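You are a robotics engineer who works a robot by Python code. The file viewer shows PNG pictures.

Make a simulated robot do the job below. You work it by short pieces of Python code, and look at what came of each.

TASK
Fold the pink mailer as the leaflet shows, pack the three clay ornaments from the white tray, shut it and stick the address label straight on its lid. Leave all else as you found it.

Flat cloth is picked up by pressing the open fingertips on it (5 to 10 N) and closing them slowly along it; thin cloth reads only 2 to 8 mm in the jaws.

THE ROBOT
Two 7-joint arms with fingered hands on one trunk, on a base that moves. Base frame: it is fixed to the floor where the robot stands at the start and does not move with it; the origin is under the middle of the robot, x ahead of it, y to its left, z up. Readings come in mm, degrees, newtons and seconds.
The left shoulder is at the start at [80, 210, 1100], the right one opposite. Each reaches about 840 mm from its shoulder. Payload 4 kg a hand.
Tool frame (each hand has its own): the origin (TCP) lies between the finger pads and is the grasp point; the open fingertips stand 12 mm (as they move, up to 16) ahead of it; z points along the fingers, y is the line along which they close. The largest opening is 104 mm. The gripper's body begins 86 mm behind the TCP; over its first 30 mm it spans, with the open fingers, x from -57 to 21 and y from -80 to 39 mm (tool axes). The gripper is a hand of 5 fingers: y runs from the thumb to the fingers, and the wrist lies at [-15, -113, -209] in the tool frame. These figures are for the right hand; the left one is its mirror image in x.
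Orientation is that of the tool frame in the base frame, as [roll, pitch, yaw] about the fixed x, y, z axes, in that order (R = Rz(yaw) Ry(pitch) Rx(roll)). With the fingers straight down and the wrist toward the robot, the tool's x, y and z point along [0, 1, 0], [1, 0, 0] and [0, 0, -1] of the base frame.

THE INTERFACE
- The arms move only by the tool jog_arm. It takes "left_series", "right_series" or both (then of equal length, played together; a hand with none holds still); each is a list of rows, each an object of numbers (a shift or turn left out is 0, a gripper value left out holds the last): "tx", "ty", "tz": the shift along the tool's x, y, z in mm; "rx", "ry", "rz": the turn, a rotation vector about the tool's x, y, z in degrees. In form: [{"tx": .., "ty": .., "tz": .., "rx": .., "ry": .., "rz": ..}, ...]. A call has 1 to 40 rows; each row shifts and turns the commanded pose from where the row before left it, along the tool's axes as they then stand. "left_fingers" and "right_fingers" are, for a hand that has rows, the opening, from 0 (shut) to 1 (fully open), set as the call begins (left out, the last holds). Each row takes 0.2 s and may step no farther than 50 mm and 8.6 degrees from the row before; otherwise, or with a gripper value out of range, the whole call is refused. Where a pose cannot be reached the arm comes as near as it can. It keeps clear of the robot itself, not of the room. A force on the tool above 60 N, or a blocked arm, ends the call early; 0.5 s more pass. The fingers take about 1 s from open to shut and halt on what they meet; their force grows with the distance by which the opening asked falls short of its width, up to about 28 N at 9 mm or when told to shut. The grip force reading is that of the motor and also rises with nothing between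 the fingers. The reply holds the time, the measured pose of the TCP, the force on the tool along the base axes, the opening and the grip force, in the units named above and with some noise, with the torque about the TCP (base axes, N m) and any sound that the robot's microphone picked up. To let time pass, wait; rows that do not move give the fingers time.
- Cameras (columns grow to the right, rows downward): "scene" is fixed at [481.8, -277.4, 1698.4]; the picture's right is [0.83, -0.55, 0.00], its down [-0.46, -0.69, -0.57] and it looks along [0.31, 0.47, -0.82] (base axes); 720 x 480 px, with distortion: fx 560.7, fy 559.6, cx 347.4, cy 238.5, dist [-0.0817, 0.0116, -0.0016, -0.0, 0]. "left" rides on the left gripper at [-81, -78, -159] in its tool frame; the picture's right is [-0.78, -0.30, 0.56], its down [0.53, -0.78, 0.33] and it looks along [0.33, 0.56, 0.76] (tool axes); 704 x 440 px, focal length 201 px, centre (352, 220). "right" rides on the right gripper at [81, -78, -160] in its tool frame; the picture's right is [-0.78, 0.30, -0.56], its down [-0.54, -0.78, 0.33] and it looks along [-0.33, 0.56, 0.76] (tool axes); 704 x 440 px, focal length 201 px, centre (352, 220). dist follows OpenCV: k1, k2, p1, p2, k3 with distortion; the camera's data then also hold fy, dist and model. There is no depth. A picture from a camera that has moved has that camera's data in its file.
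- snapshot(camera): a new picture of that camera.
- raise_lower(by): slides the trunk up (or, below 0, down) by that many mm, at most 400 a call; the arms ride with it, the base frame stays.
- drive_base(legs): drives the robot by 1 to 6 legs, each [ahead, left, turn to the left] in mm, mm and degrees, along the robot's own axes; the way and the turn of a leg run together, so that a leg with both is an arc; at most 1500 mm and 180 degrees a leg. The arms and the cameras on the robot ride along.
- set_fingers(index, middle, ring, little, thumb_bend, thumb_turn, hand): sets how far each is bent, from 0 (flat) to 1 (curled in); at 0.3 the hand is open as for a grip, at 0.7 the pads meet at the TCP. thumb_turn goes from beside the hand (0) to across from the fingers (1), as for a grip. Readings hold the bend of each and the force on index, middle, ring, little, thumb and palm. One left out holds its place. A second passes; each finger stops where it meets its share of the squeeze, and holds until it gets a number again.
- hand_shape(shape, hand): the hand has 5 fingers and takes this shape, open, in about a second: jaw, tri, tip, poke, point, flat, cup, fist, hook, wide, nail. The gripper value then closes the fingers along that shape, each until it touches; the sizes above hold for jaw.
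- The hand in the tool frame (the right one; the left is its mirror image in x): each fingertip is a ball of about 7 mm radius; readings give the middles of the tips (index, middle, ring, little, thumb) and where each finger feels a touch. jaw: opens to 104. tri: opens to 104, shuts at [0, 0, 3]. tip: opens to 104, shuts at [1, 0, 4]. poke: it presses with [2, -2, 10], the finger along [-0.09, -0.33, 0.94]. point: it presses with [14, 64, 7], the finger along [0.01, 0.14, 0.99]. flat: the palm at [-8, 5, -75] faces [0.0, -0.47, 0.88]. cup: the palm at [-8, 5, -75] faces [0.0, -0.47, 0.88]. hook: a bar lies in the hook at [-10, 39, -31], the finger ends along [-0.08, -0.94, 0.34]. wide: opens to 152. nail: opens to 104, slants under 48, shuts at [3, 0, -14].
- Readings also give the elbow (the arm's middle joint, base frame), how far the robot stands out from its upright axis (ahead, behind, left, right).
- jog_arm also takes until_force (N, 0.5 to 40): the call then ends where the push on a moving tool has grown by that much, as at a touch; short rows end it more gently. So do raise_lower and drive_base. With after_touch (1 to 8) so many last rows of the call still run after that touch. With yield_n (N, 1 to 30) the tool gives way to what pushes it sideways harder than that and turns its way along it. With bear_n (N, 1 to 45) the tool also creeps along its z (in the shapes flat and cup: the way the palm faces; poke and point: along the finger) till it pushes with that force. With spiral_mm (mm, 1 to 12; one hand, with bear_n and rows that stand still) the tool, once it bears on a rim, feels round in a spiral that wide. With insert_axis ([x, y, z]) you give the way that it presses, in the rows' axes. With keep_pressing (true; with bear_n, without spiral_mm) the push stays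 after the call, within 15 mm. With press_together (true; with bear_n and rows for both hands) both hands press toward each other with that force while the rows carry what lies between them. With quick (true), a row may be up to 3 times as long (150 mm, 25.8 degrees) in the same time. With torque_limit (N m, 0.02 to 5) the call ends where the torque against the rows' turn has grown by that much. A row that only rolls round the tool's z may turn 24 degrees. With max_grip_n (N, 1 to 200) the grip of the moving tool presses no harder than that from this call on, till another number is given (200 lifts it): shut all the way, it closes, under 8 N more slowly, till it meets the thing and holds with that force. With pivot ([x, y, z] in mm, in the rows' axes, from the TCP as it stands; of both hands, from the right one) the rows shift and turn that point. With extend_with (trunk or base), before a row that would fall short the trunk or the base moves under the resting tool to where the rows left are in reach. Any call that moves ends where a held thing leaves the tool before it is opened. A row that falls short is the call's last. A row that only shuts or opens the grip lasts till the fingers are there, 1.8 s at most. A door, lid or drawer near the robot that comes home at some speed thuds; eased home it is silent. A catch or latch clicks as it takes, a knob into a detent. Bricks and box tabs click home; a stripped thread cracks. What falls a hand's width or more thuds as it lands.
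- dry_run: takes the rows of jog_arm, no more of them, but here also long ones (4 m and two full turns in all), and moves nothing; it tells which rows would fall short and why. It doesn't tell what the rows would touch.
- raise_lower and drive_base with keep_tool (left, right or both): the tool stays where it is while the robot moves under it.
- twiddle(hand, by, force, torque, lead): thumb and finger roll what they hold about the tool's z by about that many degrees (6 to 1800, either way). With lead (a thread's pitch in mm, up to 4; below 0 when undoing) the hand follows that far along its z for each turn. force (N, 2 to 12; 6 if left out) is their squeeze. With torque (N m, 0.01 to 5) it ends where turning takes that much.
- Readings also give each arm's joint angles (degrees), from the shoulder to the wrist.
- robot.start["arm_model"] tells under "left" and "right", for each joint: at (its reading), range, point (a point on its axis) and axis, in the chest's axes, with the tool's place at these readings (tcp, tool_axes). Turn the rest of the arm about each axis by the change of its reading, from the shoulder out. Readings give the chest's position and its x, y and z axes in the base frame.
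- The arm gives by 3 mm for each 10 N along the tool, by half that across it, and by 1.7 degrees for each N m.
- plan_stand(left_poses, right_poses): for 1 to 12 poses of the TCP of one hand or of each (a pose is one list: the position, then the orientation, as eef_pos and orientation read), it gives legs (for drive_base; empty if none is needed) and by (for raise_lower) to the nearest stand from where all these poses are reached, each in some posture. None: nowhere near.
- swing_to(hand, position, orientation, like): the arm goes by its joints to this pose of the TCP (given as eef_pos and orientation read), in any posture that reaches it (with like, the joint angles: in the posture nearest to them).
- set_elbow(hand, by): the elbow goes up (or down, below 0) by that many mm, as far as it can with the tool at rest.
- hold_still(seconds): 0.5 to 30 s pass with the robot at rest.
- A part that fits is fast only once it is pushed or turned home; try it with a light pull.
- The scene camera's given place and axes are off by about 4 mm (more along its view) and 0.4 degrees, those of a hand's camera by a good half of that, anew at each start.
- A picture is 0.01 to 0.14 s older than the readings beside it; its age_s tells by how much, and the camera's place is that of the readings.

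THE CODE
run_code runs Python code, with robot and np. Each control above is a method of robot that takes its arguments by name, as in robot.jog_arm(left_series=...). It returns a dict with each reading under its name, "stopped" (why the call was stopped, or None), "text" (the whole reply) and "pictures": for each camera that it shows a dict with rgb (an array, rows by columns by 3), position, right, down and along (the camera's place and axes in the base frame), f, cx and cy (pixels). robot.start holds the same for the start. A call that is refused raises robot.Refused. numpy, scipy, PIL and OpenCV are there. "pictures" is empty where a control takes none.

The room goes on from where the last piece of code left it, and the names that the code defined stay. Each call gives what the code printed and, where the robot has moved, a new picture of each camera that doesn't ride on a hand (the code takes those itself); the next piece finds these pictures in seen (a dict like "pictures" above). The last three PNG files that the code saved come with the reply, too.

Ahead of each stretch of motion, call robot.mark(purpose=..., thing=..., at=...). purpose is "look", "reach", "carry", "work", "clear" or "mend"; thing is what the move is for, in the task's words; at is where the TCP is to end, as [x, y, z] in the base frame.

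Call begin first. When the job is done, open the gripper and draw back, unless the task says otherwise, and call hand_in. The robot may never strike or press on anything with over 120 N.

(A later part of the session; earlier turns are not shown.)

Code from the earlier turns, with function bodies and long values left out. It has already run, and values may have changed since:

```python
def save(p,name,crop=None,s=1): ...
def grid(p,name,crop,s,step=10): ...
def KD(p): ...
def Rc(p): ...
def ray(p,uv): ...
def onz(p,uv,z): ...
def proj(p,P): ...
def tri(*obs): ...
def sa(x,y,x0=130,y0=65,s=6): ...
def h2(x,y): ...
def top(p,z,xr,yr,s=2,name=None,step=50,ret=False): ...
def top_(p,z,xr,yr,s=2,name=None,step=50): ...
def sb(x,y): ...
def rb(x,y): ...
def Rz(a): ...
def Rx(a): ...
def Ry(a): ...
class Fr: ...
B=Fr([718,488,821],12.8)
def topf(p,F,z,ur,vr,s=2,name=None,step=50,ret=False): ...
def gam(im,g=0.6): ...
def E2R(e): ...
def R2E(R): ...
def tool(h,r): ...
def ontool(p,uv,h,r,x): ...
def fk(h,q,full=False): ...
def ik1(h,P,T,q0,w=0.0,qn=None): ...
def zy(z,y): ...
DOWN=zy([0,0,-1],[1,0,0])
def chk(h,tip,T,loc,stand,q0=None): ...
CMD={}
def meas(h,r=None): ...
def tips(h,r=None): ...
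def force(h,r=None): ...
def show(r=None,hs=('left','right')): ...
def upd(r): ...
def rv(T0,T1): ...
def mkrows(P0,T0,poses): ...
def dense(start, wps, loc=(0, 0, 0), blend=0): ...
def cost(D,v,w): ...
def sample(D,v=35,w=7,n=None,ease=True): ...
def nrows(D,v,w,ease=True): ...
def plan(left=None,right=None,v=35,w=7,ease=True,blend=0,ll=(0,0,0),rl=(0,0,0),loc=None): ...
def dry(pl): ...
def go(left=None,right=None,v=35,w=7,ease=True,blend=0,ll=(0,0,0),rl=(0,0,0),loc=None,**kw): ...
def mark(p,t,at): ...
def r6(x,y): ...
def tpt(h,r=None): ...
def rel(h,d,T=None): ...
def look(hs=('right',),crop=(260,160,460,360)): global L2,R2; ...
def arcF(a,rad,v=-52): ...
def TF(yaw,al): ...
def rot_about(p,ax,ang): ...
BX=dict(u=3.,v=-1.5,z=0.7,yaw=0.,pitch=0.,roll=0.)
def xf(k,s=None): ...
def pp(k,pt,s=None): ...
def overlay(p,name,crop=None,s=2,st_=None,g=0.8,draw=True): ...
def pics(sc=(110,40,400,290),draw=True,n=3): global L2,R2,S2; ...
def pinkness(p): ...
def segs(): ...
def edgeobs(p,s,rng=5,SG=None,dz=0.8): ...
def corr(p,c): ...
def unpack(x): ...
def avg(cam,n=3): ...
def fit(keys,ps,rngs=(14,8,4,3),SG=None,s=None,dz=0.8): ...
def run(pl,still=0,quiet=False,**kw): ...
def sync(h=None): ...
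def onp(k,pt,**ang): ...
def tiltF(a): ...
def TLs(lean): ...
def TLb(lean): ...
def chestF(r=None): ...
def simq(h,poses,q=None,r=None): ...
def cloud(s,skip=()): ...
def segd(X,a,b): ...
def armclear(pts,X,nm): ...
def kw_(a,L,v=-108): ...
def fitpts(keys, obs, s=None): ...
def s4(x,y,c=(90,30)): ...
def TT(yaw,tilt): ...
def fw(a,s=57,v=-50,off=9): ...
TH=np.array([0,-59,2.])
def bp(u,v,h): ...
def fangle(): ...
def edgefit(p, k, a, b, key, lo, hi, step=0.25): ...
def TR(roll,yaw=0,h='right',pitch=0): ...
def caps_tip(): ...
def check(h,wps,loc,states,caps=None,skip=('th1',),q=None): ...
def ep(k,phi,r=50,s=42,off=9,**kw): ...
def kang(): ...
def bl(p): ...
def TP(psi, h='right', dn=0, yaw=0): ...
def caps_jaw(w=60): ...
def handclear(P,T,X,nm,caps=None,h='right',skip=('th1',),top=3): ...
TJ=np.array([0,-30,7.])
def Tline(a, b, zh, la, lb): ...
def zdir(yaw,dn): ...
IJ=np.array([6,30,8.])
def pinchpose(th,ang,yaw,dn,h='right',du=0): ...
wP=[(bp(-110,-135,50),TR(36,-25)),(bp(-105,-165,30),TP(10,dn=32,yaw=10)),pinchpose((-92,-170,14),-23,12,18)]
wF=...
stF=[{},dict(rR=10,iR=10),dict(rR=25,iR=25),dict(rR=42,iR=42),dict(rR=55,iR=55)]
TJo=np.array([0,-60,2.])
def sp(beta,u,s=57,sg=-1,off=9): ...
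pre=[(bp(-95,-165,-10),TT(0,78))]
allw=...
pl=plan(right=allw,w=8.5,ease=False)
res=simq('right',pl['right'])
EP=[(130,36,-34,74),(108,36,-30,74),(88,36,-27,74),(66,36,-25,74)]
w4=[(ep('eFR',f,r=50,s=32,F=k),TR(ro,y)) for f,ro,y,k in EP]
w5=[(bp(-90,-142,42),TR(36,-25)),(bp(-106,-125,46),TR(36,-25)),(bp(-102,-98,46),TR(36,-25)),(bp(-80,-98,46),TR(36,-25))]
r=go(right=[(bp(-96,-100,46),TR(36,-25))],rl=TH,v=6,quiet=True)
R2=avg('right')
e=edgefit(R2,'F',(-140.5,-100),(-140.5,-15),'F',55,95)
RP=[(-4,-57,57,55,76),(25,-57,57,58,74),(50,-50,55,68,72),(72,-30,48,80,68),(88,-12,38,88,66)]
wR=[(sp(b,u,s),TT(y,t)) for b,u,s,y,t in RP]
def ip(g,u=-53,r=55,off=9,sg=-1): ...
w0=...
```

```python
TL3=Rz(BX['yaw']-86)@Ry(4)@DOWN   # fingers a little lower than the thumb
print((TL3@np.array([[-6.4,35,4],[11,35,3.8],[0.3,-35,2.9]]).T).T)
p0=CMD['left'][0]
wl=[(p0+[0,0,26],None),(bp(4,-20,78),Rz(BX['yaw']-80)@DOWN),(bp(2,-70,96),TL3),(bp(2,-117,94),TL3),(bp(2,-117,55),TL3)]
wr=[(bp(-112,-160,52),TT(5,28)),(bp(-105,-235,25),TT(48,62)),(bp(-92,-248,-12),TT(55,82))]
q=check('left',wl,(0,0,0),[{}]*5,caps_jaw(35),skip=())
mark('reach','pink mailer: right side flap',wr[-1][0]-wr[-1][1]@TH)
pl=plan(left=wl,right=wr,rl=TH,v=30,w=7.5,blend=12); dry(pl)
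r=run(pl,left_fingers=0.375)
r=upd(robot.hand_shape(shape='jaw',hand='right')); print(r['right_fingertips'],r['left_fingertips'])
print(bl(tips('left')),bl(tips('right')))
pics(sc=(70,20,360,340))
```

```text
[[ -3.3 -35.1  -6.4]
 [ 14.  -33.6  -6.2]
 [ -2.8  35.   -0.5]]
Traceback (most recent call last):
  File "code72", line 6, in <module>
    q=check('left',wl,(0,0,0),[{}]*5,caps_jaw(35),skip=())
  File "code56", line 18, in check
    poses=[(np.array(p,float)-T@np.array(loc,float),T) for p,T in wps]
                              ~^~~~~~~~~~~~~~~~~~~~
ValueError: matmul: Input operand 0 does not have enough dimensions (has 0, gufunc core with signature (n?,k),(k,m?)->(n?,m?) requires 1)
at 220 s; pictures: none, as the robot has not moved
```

```python
TL3=Rz(BX['yaw']-86)@Ry(2.5)@DOWN
p0=CMD['left'][0]
wl=[(p0+[0,0,26],CMD['left'][1]),(bp(4,-20,78),Rz(BX['yaw']-80)@DOWN),(bp(2,-70,96),TL3),(bp(2,-117,94),TL3),(bp(2,-117,55),TL3)]
q=check('left',wl+[(bp(2,-117,8),TL3)],(0,0,0),[{}]*6,caps_jaw(35),skip=())
pl=plan(left=wl,right=wr,rl=TH,v=30,w=7.5,blend=12); dry(pl)
```

```text
[-118.   54.   29.] [ 35.  52. -57.  92.  68. -84. -35.] e0 | th1-floor 12 th1-tab 12 ix1-floor 13 | up 146 iL, elb 138 iL, fore 90 wL, wr 61 wL
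[-119.  -22.   78.] [ 20.  63. -53.  84.  74. -87. -28.] e0 | li1-lid 25 li2-lid 27 li3-lid 28 | up 115 eFL, elb 107 eFL, fore 70 tuck, wr 53 tuck
[-120.  -72.   96.] [ 10.  70. -53.  76.  76. -88. -29.] e0 | ri1-eKR 17 mi1-eKR 19 ix1-eFR 23 | up 96 eFL, elb 88 eFL, fore 65 tuck, wr 51 tuck
[-119. -119.   94.] [  3.  72. -54.  71.  75. -84. -27.] e0 | mi1-eKR 31 ri1-eKR 31 li1-wR 33 | up 85 eFL, elb 77 eFL, fore 65 tuck, wr 51 tuck
[-119. -119.   55.] [  3.  67. -56.  71.  73. -81. -29.] e0 | mi1-eKR 25 ri1-eKR 26 ix1-eFR 27 | up 73 eFL, elb 65 eFL, fore 56 tuck, wr 44 lid
[-119. -119.    8.] [  4.  62. -59.  70.  70. -77. -32.] e0 | ix1-tab -9 mi1-tab -9 mi1-oR -6 | up 64 eFL, elb 56 eFL, fore 49 lid, wr 36 lid
every row is in reach
left fingertips at the last pose, as now bent (base frame): [[631.0, 311.0, 868.0], [647.0, 316.0, 868.0], [663.0, 320.0, 872.0], [678.0, 323.0, 884.0], [617.0, 376.0, 873.0]]
right fingertips at the last pose, as now bent (base frame): [[574.0, 211.0, 922.0], [562.0, 153.0, 869.0], [574.0, 140.0, 866.0], [582.0, 130.0, 867.0], [568.0, 194.0, 808.0]]
at 222 s; pictures: scene
```

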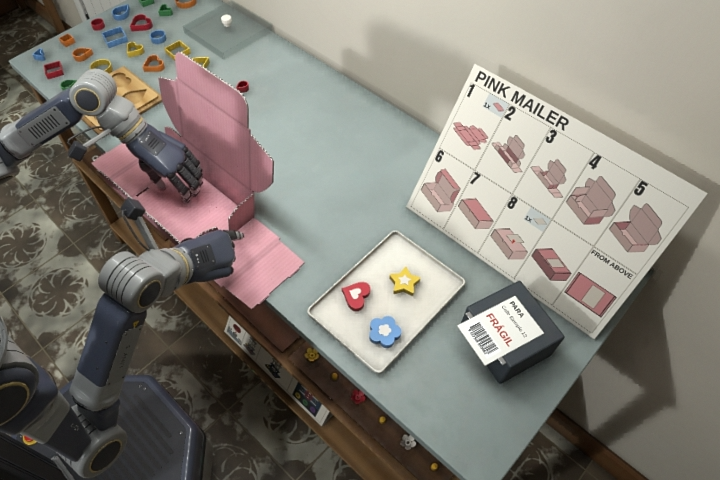

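```python
mark('reach','pink mailer: right side flap',wr[-1][0]-wr[-1][1]@TH)
r=run(pl,left_fingers=0.375)
r=upd(robot.hand_shape(shape='jaw',hand='right')); print(r['right_fingertips'],r['left_fingertips'])
print(bl(tips('left')),bl(tips('right')), 'elbows',bl(B.l(r['left_elbow'])),bl(B.l(r['right_elbow'])))
pics(sc=(70,20,360,340))
```

```text
t 226.9 stopped: None | base [123.4, 329.2, 13.0] chest z 1096.8
  TEXT ["left joints allow a turn about the tool's z of: [70.0, -170.0]", "right joints allow a turn about the tool's z of: [160.0, -20.0]"]
  left P [-121.1 -120.9   52.2] cmd-P [2.1 1.4 2.8] dang 0.4 F [ 0.  -0.3  0.5] w 57.8 ff [0.0, 0.1, 0.0, 0.0, 0.0, 0.0] 
     q [3.3, 66.9, -56.4, 72.8, 71.6, -81.4, -27.9] idx [-124.2 -156.2   46.8] thumb [-124.2  -83.2   50.3]
  right P [-207.  -247.1   44.7] cmd-P [-0.2  0.1  2. ] dang 0.5 F [0.5 0.2 0.4] w 95.1 ff [0.1, 0.0, 0.1, 0.0, 0.1, 0.0] 
     q [14.6, 2.8, 31.8, 81.4, 117.1, -103.4, -90.0] idx [-200.9 -237.9  101.2] thumb [-211.  -252.8  -14.1]
[[6.1, 58.3, 2.8], [-11.0, 56.8, 3.8], [-28.1, 52.6, 2.0], [-42.4, 48.8, -14.1], [0.4, -59.3, 0.6]] [[-6.1, 35.2, 3.7], [10.9, 35.8, 3.9], [27.5, 35.3, -0.5], [43.1, 38.5, -11.7], [0.1, -37.7, 3.7]]
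[[  -3.8 -153.7   46.7]
 [  13.2 -153.1   46.5]
 [  29.7 -151.7   51. ]
 [  45.5 -154.4   62.1]
 [  -2.5  -80.6   50.2]] [[ -87.9 -230.3  101.6]
 [ -73.5 -239.5  100. ]
 [ -60.9 -251.3   96.1]
 [ -58.7 -273.    94.6]
 [ -93.4 -248.6  -14.6]] elbows [-138.3  224.8  145.2] [-411.3 -213.4  -25.6]
at 229 s; pictures: scene, s.png, l.png, r.png
```

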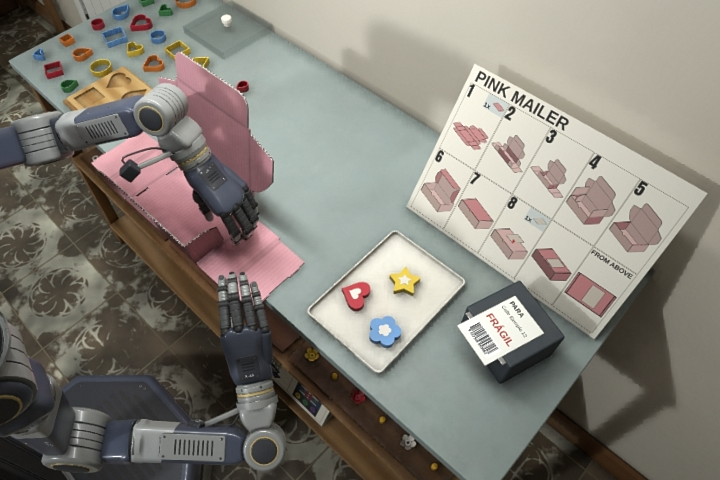

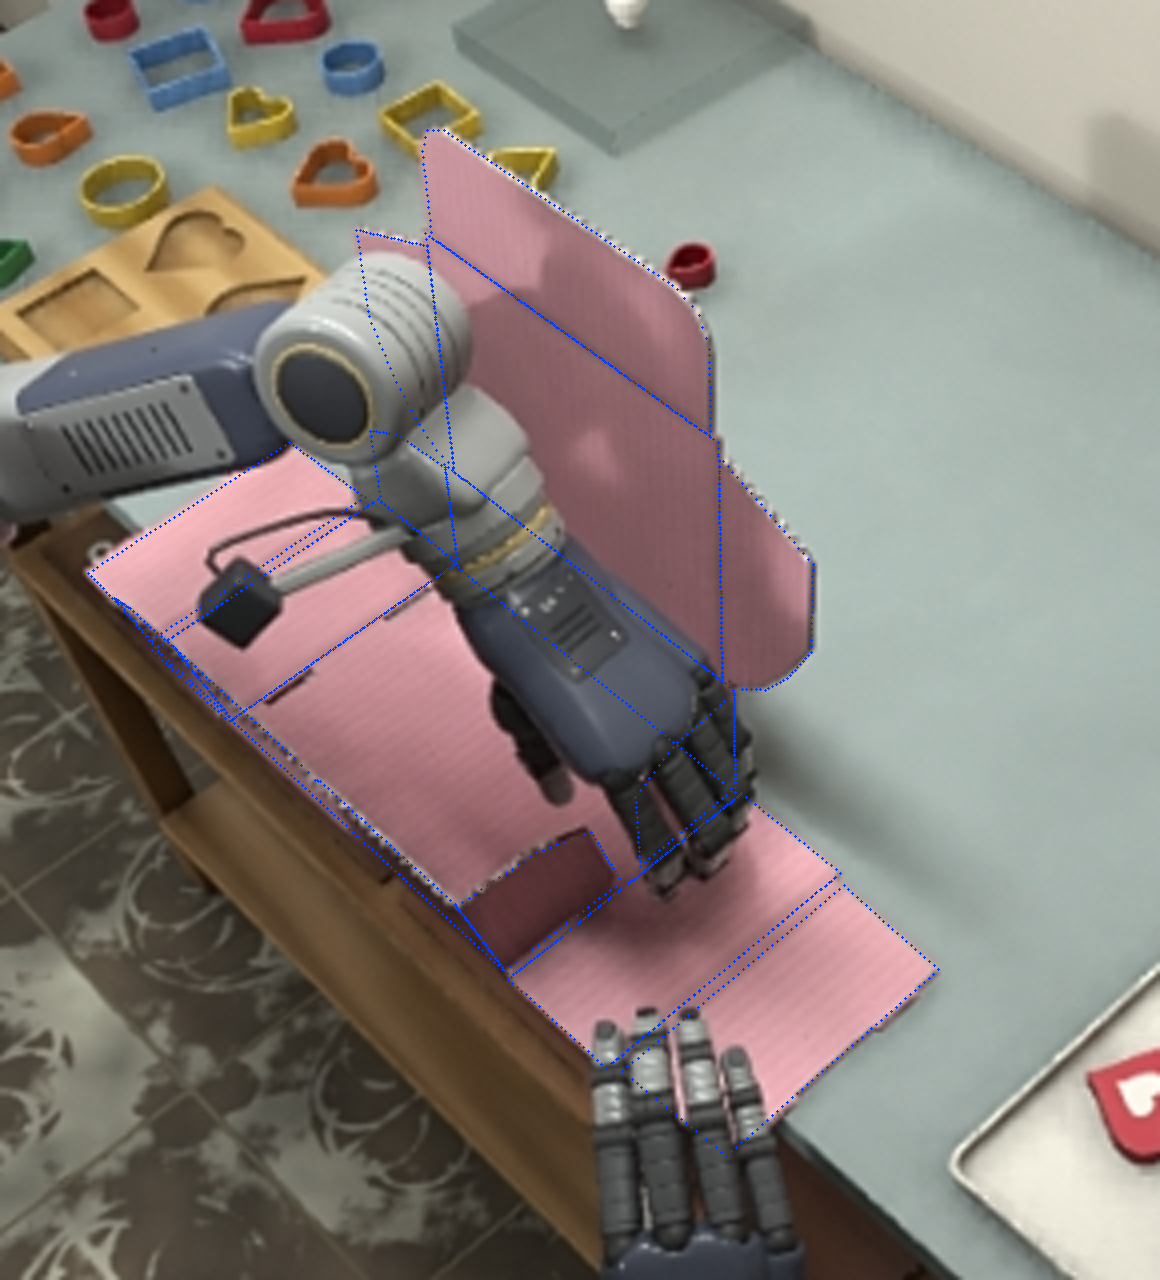

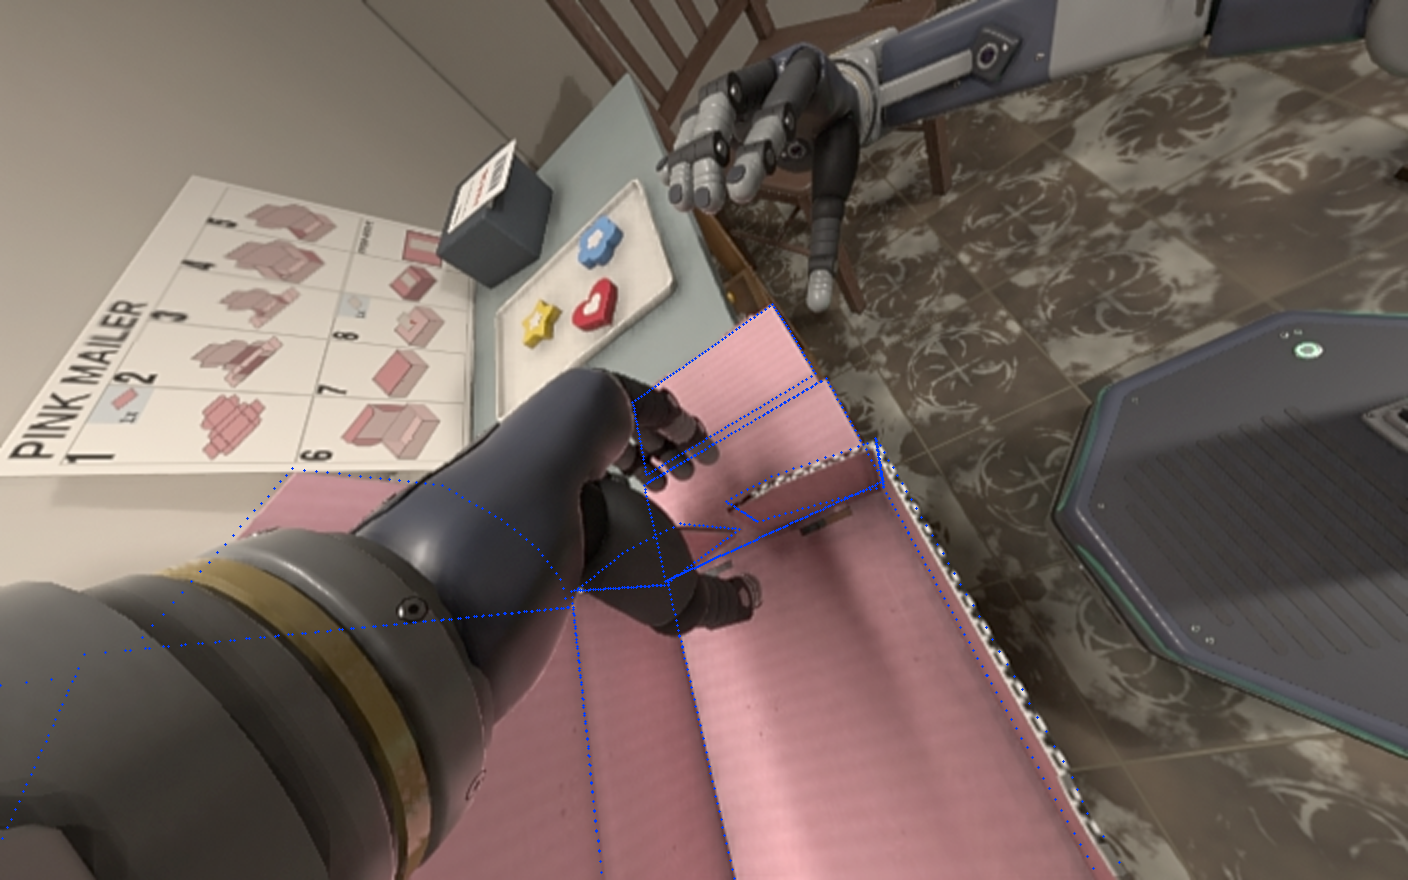

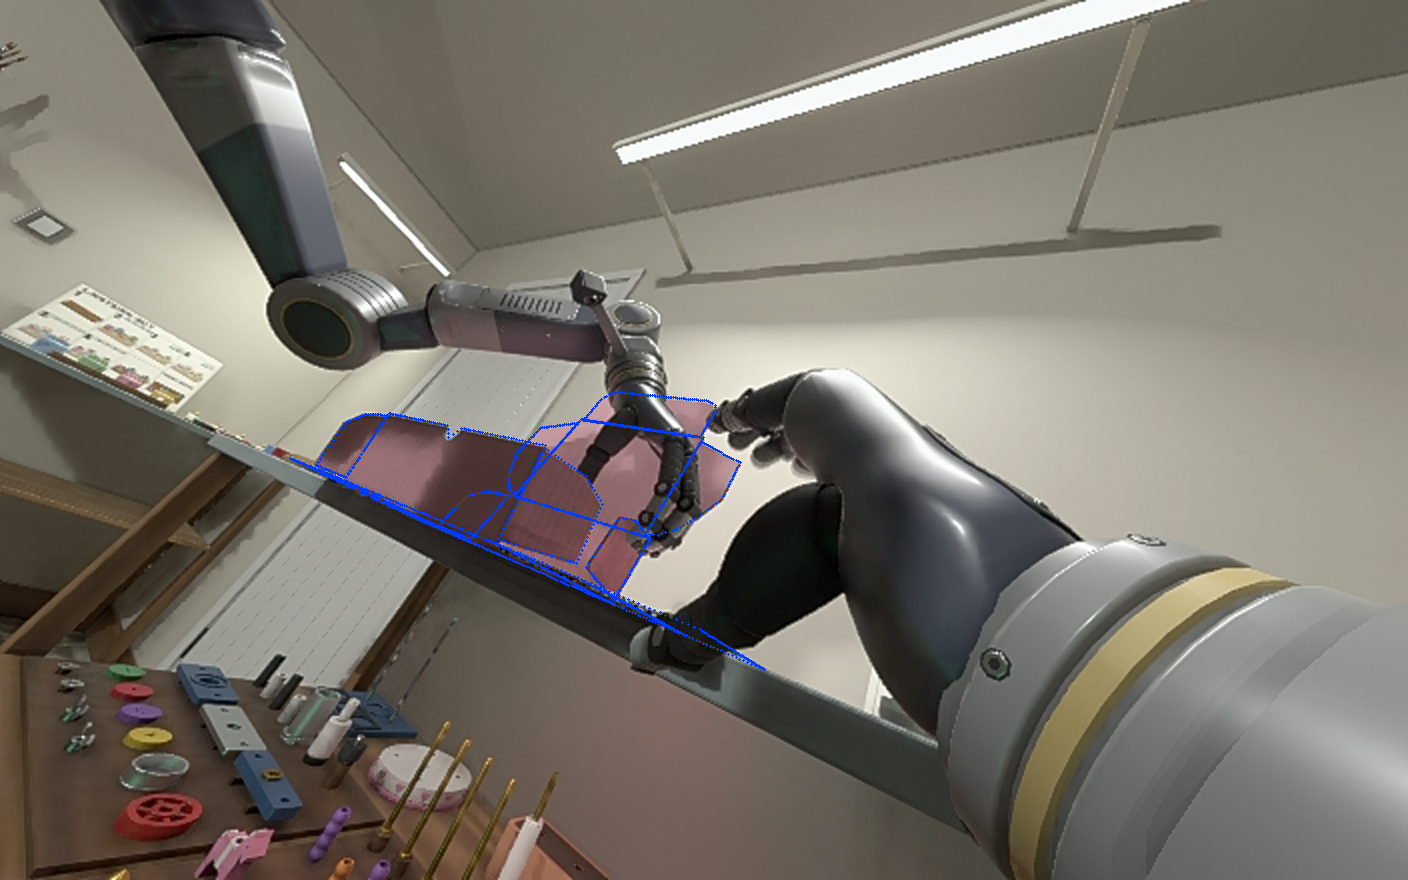

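```python
mark('work','pink mailer: crease the ridge of the right side',ip(100)-TT(55,76)@TJo)
r=go(left=[(bp(4,-116,2),TL3)],right=[(ip(-4,u=-52,r=52),TT(55,82))],rl=TJo,v=16,quiet=True)
print(force('left'),r['left_finger forces'],bl(tips('left')),force('right'),bl(tips('right')[4]))
r=go(right=[(ip(g,u=u,r=53),TT(55,t)) for g,u,t in ((15,-52,82),(35,-50,80),(55,-48,78),(75,-46,76))],rl=TJo,v=10,blend=6,still=1)
print(force('left'),r['left_finger forces'],bl(tips('left')))
BX.update(rR=37,iR=37)
pics(sc=(130,130,330,330))
```

```text
[-1.5  2.7 24.9] [21.5, 3.8, 0.0, 0.0, 0.0, 0.1] [[  -0.4 -152.3    9.4]
 [  15.8 -152.3    9.5]
 [  32.6 -151.3   14.3]
 [  48.3 -153.5   25.6]
 [   0.5  -80.2   10.5]] [-0.7 -0.9 -0.2] [ -54.6 -238.7  -11.8]
t 233.5 stopped: None | base [123.4, 329.2, 13.0] chest z 1097.6
  TEXT ['left_touch: [[-10.6, 37.2, 11.2], [8.5, 35.4, 12.3], -, -, -]', 'right_touch: [-, -, -, -, [3.3, -55.5, 6.1]]', "right joints allow a turn about the tool's z of: [150.0, -120.0]"]
  right P [-159.2 -203.9  108.6] cmd-P [0.9 1.3 0.7] dang 0.3 F [-1.6 -1.5 -1. ] w 101.5 ff [0.0, 0.0, 0.0, 0.0, 2.0, 0.1] 
     q [9.5, 7.2, 27.0, 93.9, 109.7, -88.4, -79.3] idx [-154.6 -186.6  164.5] thumb [-166.7 -214.4   50.7]
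[-2.7  6.5 26. ] [18.5, 7.0, 0.0, 0.0, 0.0, 0.0] [[  -1.2 -151.3    9.5]
 [  15.6 -151.8    9.6]
 [  31.7 -149.9   14.4]
 [  47.5 -152.2   25.7]
 [  -0.3  -78.8   10.7]]
at 234 s; pictures: scene, s.png, l.png, r.png
```

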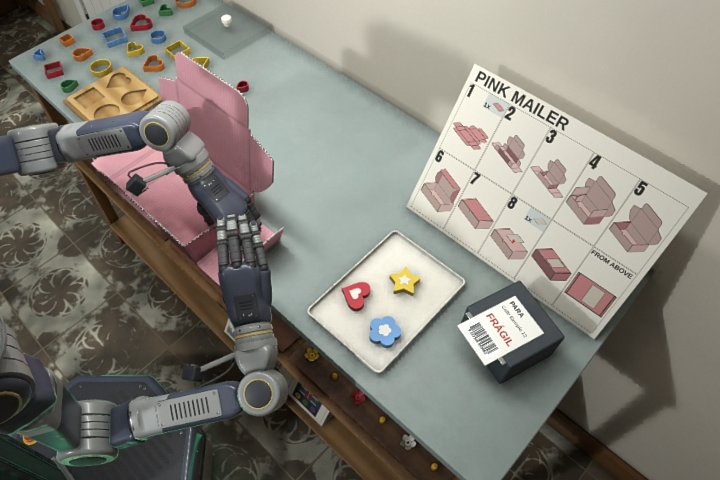

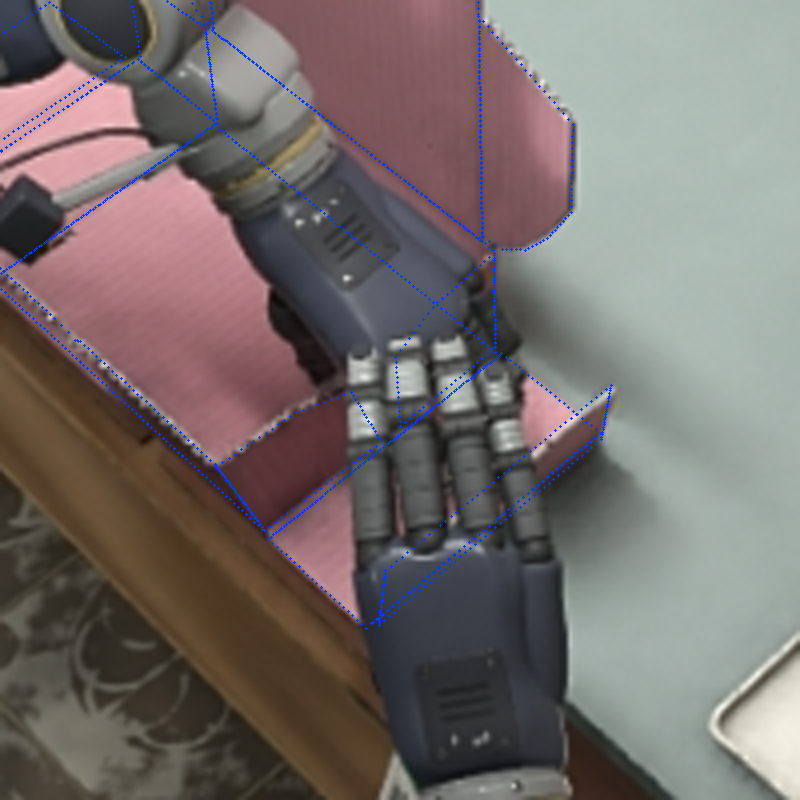

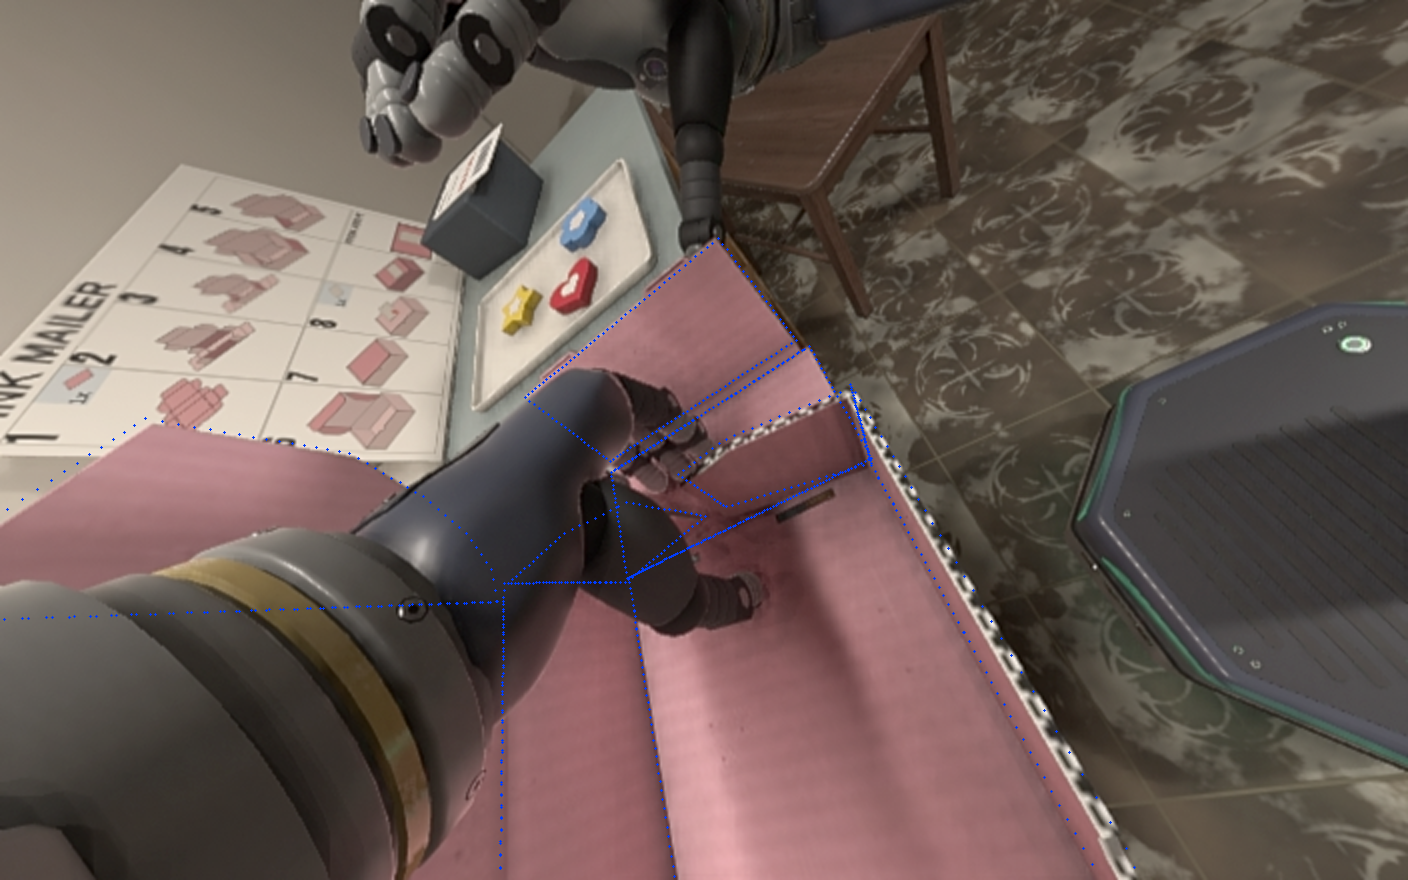

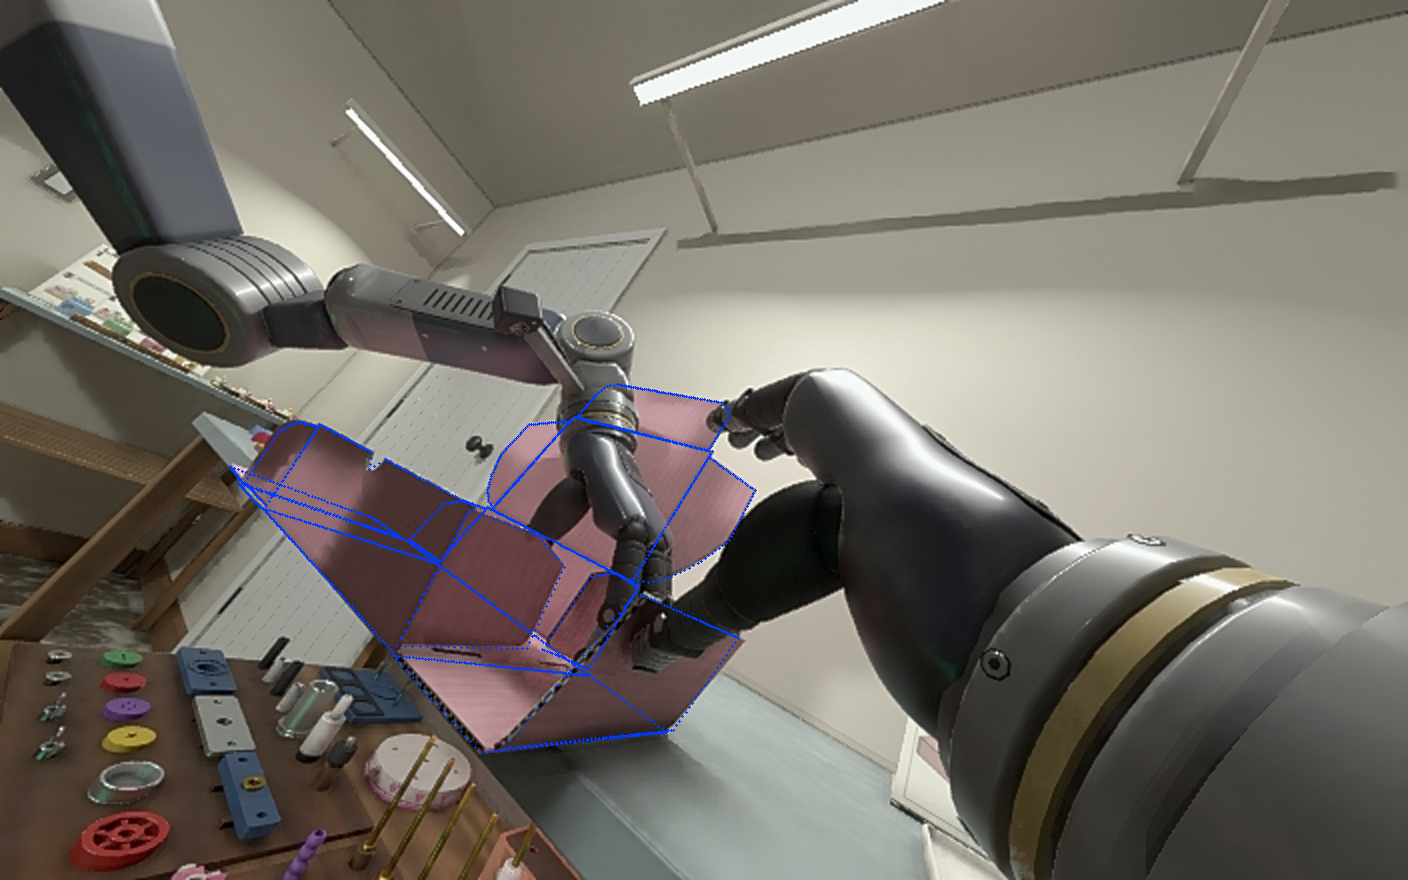

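```python
R5=avg('right',6); L5=avg('left',6)
overlay(R5,'r.png',(215,335,285,395),14,g=0.6,draw=False)
overlay(L5,'l.png',(360,145,430,205),14,g=1,draw=False)
for nm_,s_ in (('37/37',dict(rR=37,iR=37)),('74/0',dict(rR=74,iR=0))):
    for p,c in ((R5,(215,335)),(L5,(360,145))):
        q=proj(p,B.w(np.array([onp('oR',(-73,-183),**s_),onp('rR',(-69,-183),**s_),onp('rR',(-69,-189.5),**s_),onp('iR',(-68.5,-200),**s_)])))
        print(nm_,((q-c+0.5)*14).round(0).tolist())
```

```text
37/37 [[355.0, 583.0], [419.0, 576.0], [524.0, 551.0], [684.0, 364.0]]
37/37 [[629.0, 398.0], [582.0, 428.0], [537.0, 354.0], [464.0, 259.0]]
74/0 [[355.0, 583.0], [419.0, 576.0], [514.0, 460.0], [670.0, 278.0]]
74/0 [[629.0, 398.0], [582.0, 428.0], [542.0, 369.0], [468.0, 273.0]]
at 234 s; pictures: r.png, l.png
```

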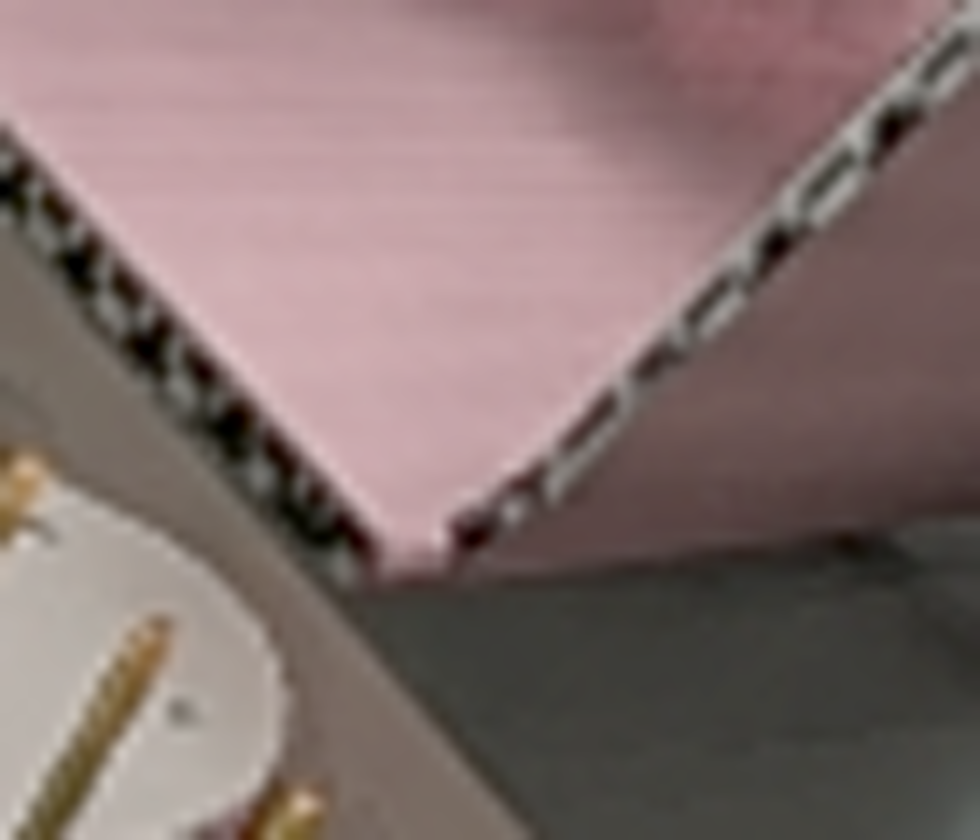

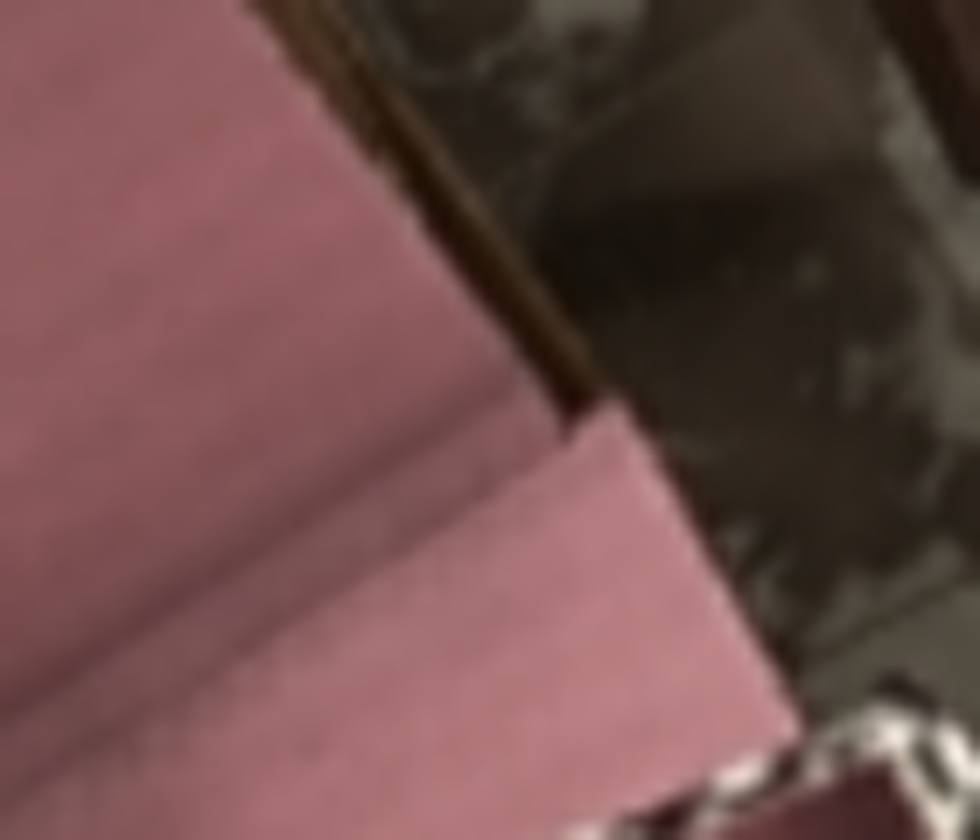

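```python
def ip(g,u=-53,r=55,off=9,sg=-1,i=5):
    k='R' if sg<0 else 'L'; i=min(i,max(g,0)/2)
    return onp('i'+k,(u,sg*(186.3+r),-off),**{'r'+k:g-i,'i'+k:i,'o'+k:0})
r=go(right=[(ip(g,u=-46,r=51),TT(55,76)) for g in (90,103)],rl=TJo,v=10,blend=6,still=1)
print(force('left'),r['left_finger forces'])
BX.update(rR=96,iR=5)
pics(sc=(130,130,330,330))
overlay(R2,'s.png',(170,300,300,410),8,g=0.6,draw=False)
```

```text
t 235.3 stopped: None | base [123.4, 329.1, 13.0] chest z 1097.3
  TEXT ['left_touch: [[-9.2, 48.5, 10.9], [7.7, 33.9, 10.6], -, -, [-3.9, -41.4, 12.2]]', 'right_touch: [-, -, -, -, [0.3, -59.7, 3.4]]', "right joints allow a turn about the tool's z of: [200.0, -130.0]"]
  right P [-160.  -177.9  115.6] cmd-P [ 1.1  4.9 -1. ] dang 0.6 F [-0.2 -9.1  2.3] w 99.3 ff [0.1, 0.0, 0.1, 0.1, 8.0, 0.0] 
     q [6.4, 4.5, 24.9, 97.9, 109.7, -82.9, -80.1] idx [-155.5 -160.1  171.4] thumb [-166.4 -191.7   56.9]
[-2.3  5.3 23.7] [3.0, 22.3, 0.1, 0.0, 2.8, 0.0]
at 235 s; pictures: scene, l.png, r.png, s.png
```

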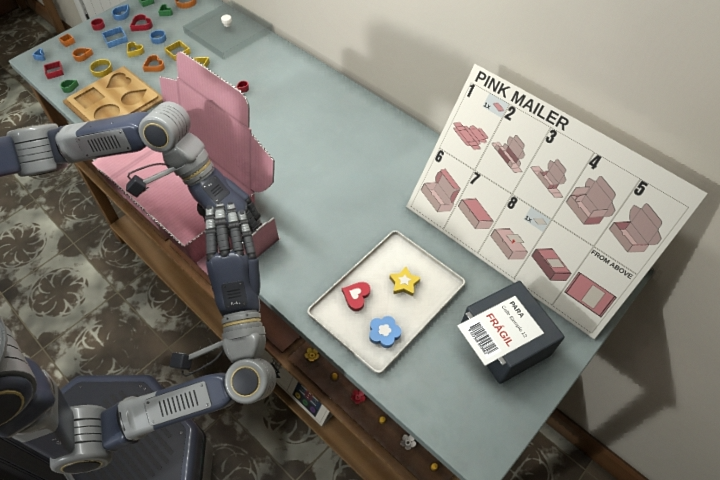

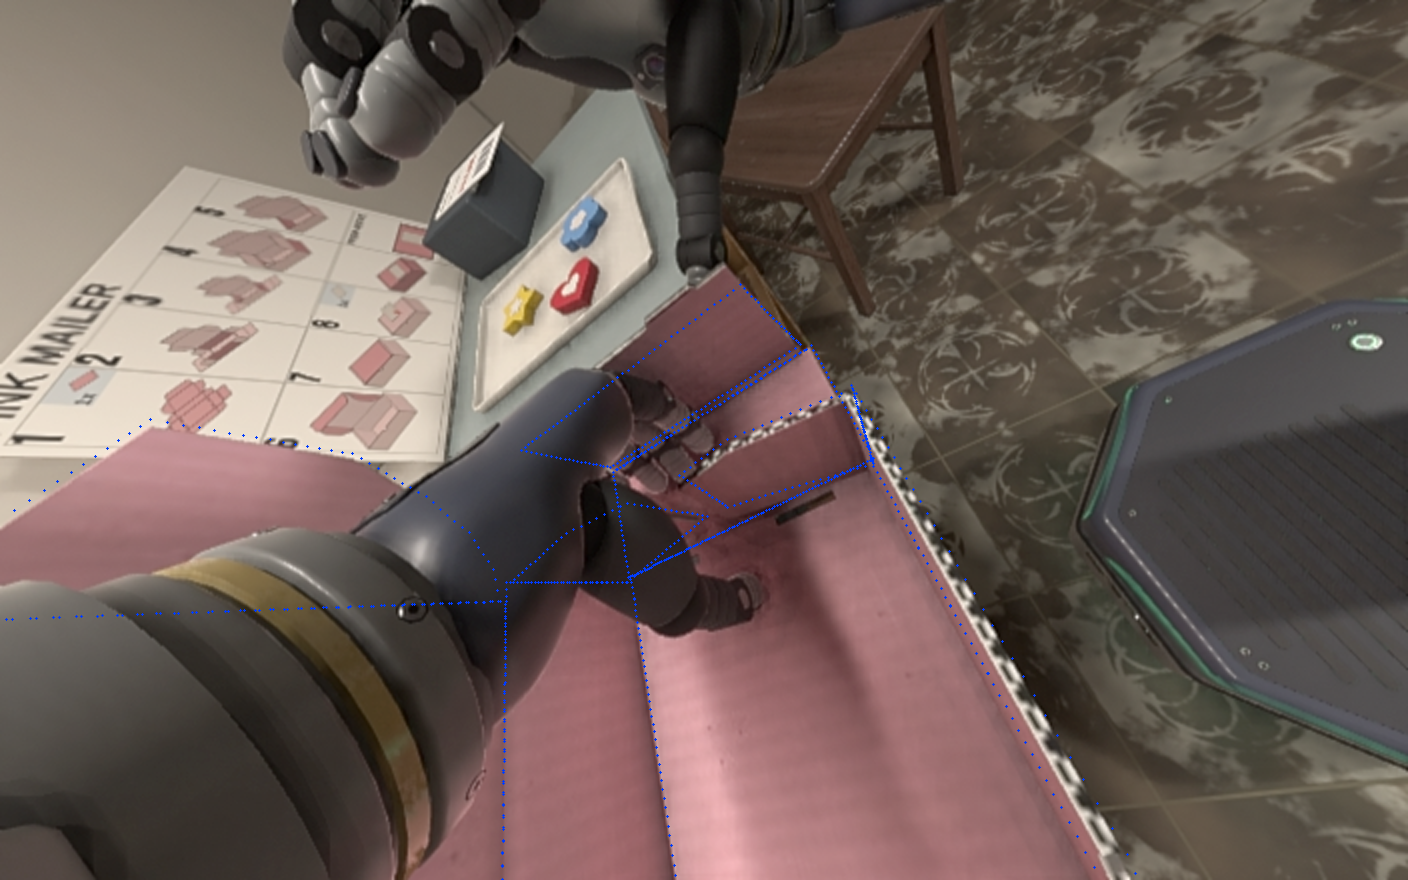

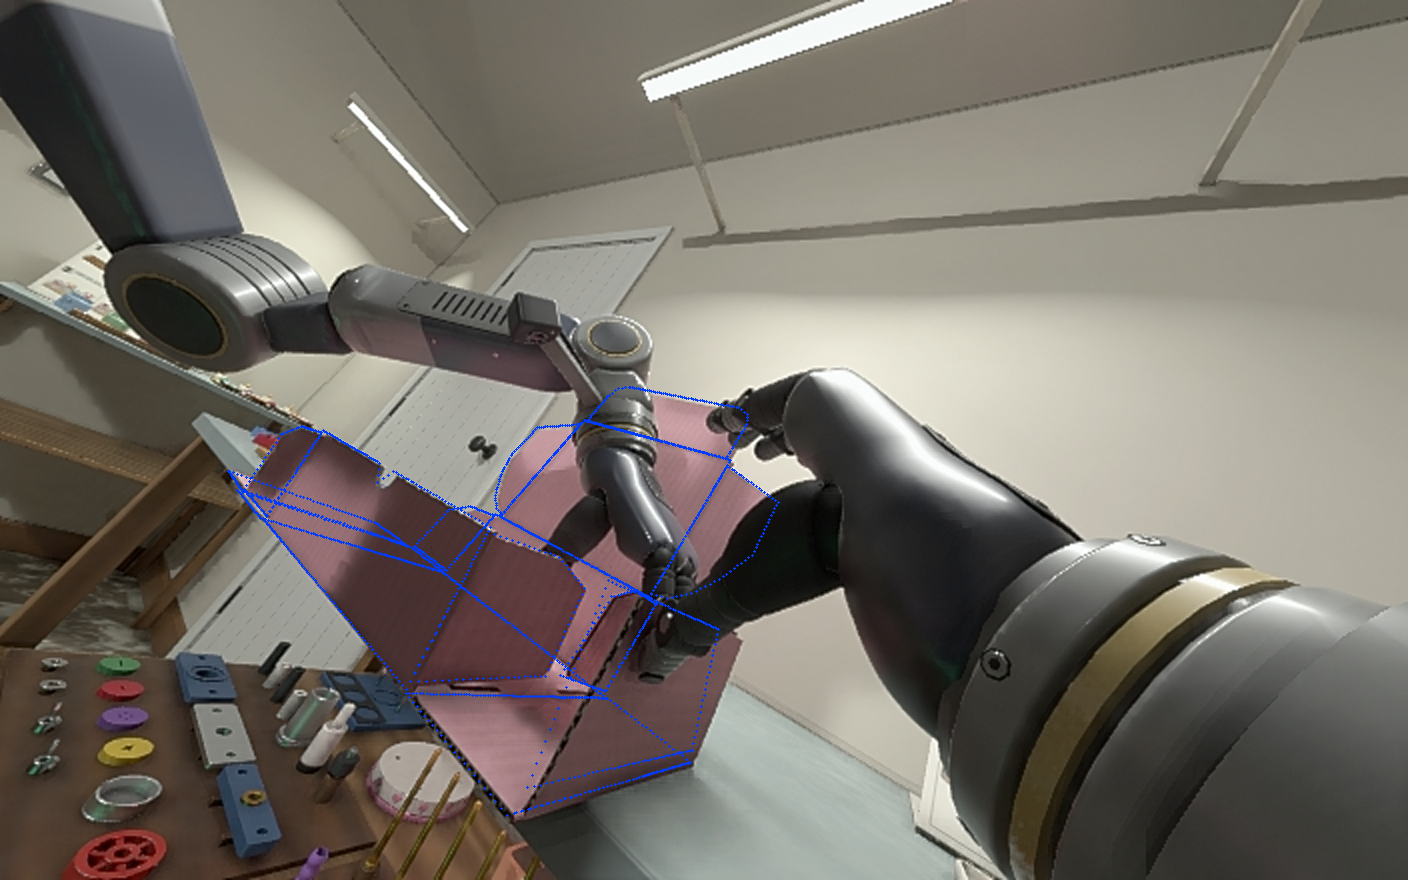

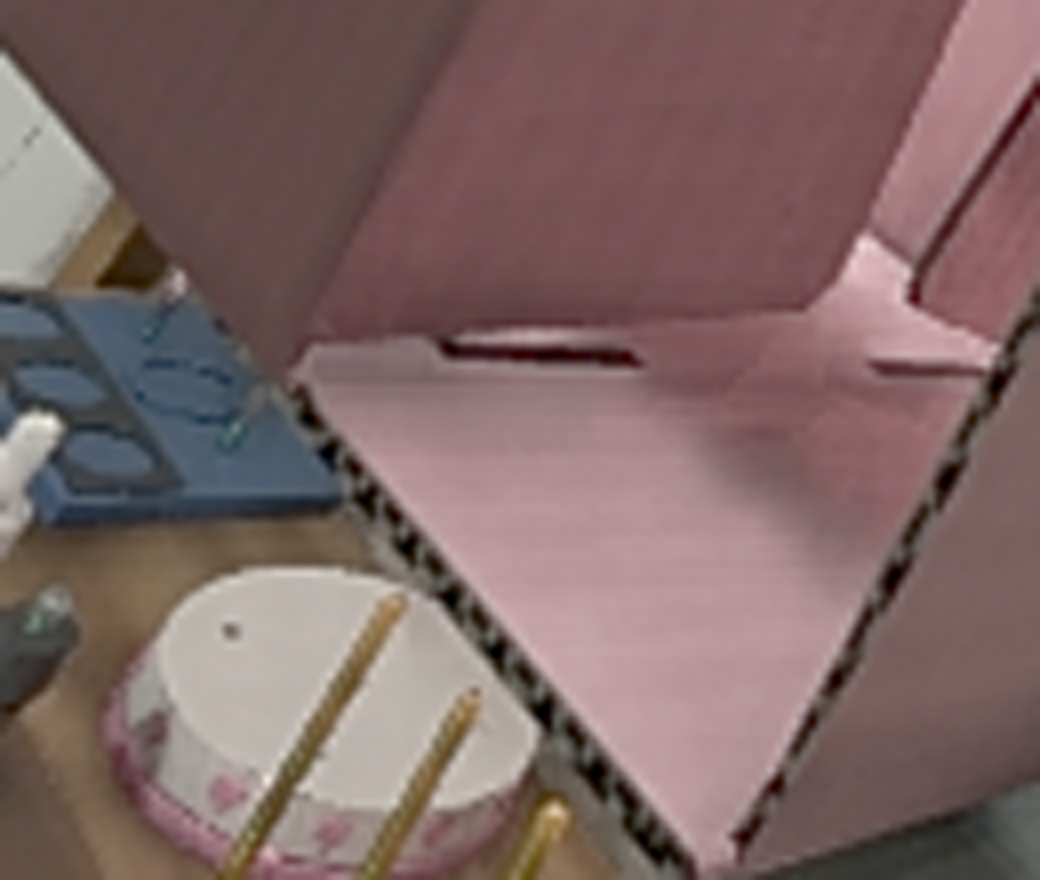

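```python
mark('reach','pink mailer: right outer wall',sp(-4,-57)-TT(55,80)@TJo)
r=go(right=[(ip(g,u=-48,r=51),TT(55,77)) for g in (75,55,38)],rl=TJo,v=12,blend=6,quiet=True)
p0=CMD['left'][0]
TL2=Rz(BX['yaw']-82)@Ry(1.5)@DOWN
wl=[(p0+[0,0,30],TL3),(bp(4,-116,96),TL3),(bp(4,-70,98),TL3),(bp(6,-10,80),TL2),(bp(6,58,28),TL2)]
wr=[(ip(32,u=-90,r=51),TT(55,79)),(bp(-98,-200,0),TT(55,81)),(bp(-90,-180,-13),TT(55,82))]
r=go(left=wl,right=wr,rl=TJo,v=30,blend=12,left_fingers=0.405)
BX.update(rR=42,iR=2)
S2=avg('scene');L2=avg('left');R2=avg('right')
fit(['u','v','yaw','K','rR'],[S2,R2,L2],rngs=(14,8,4,3))
pics(sc=(70,20,360,340)); print(bl(tips('left')))
```

```text
!! stopped: stopped in row 3 (left hand): the held thing left the tool; the commanded pose is now the measured one
t 239.9 stopped: None | base [123.4, 329.2, 13.0] chest z 1096.0
  TEXT ["left joints allow a turn about the tool's z of: [130.0, -110.0]", "right joints allow a turn about the tool's z of: [80.0, -40.0]"]
  left P [-119.5   50.6   31.8] cmd-P [ 1.3  4.9 -3.8] dang 2.6 F [-0.  -1.5 -0.3] w 61.2 ff [0.0, 0.0, 0.0, 0.0, 0.0, 0.0] 
     q [31.5, 54.8, -54.1, 87.0, 75.0, -88.9, -41.7] idx [-119.8   11.5   28.2] thumb [-125.2   89.2   28. ]
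  right P [-206.3 -178.4   48. ] cmd-P [-0.1 -0.4 -1.3] dang 0.2 F [ 0.3  0.8 -0.8] w 99.6 ff [0.0, 0.0, 0.0, 0.0, 0.0, 0.0] 
     q [7.4, -6.1, 23.3, 89.2, 121.7, -90.4, -97.5] idx [-205.4 -165.9  105.3] thumb [-211.  -183.9  -10.3]
fit {'u': -111.4, 'v': 20.6, 'yaw': -4.3, 'K': 77.2, 'rR': 38.4} [73, 23, 19] rms 0.64
[[ -7.7  -9.7  28.2]
 [  8.8  -5.2  28.6]
 [ 24.4  -1.8  32.6]
 [ 41.1   0.   44.5]
 [-18.9  67.4  28. ]]
at 240 s; pictures: scene, s.png, l.png, r.png
```

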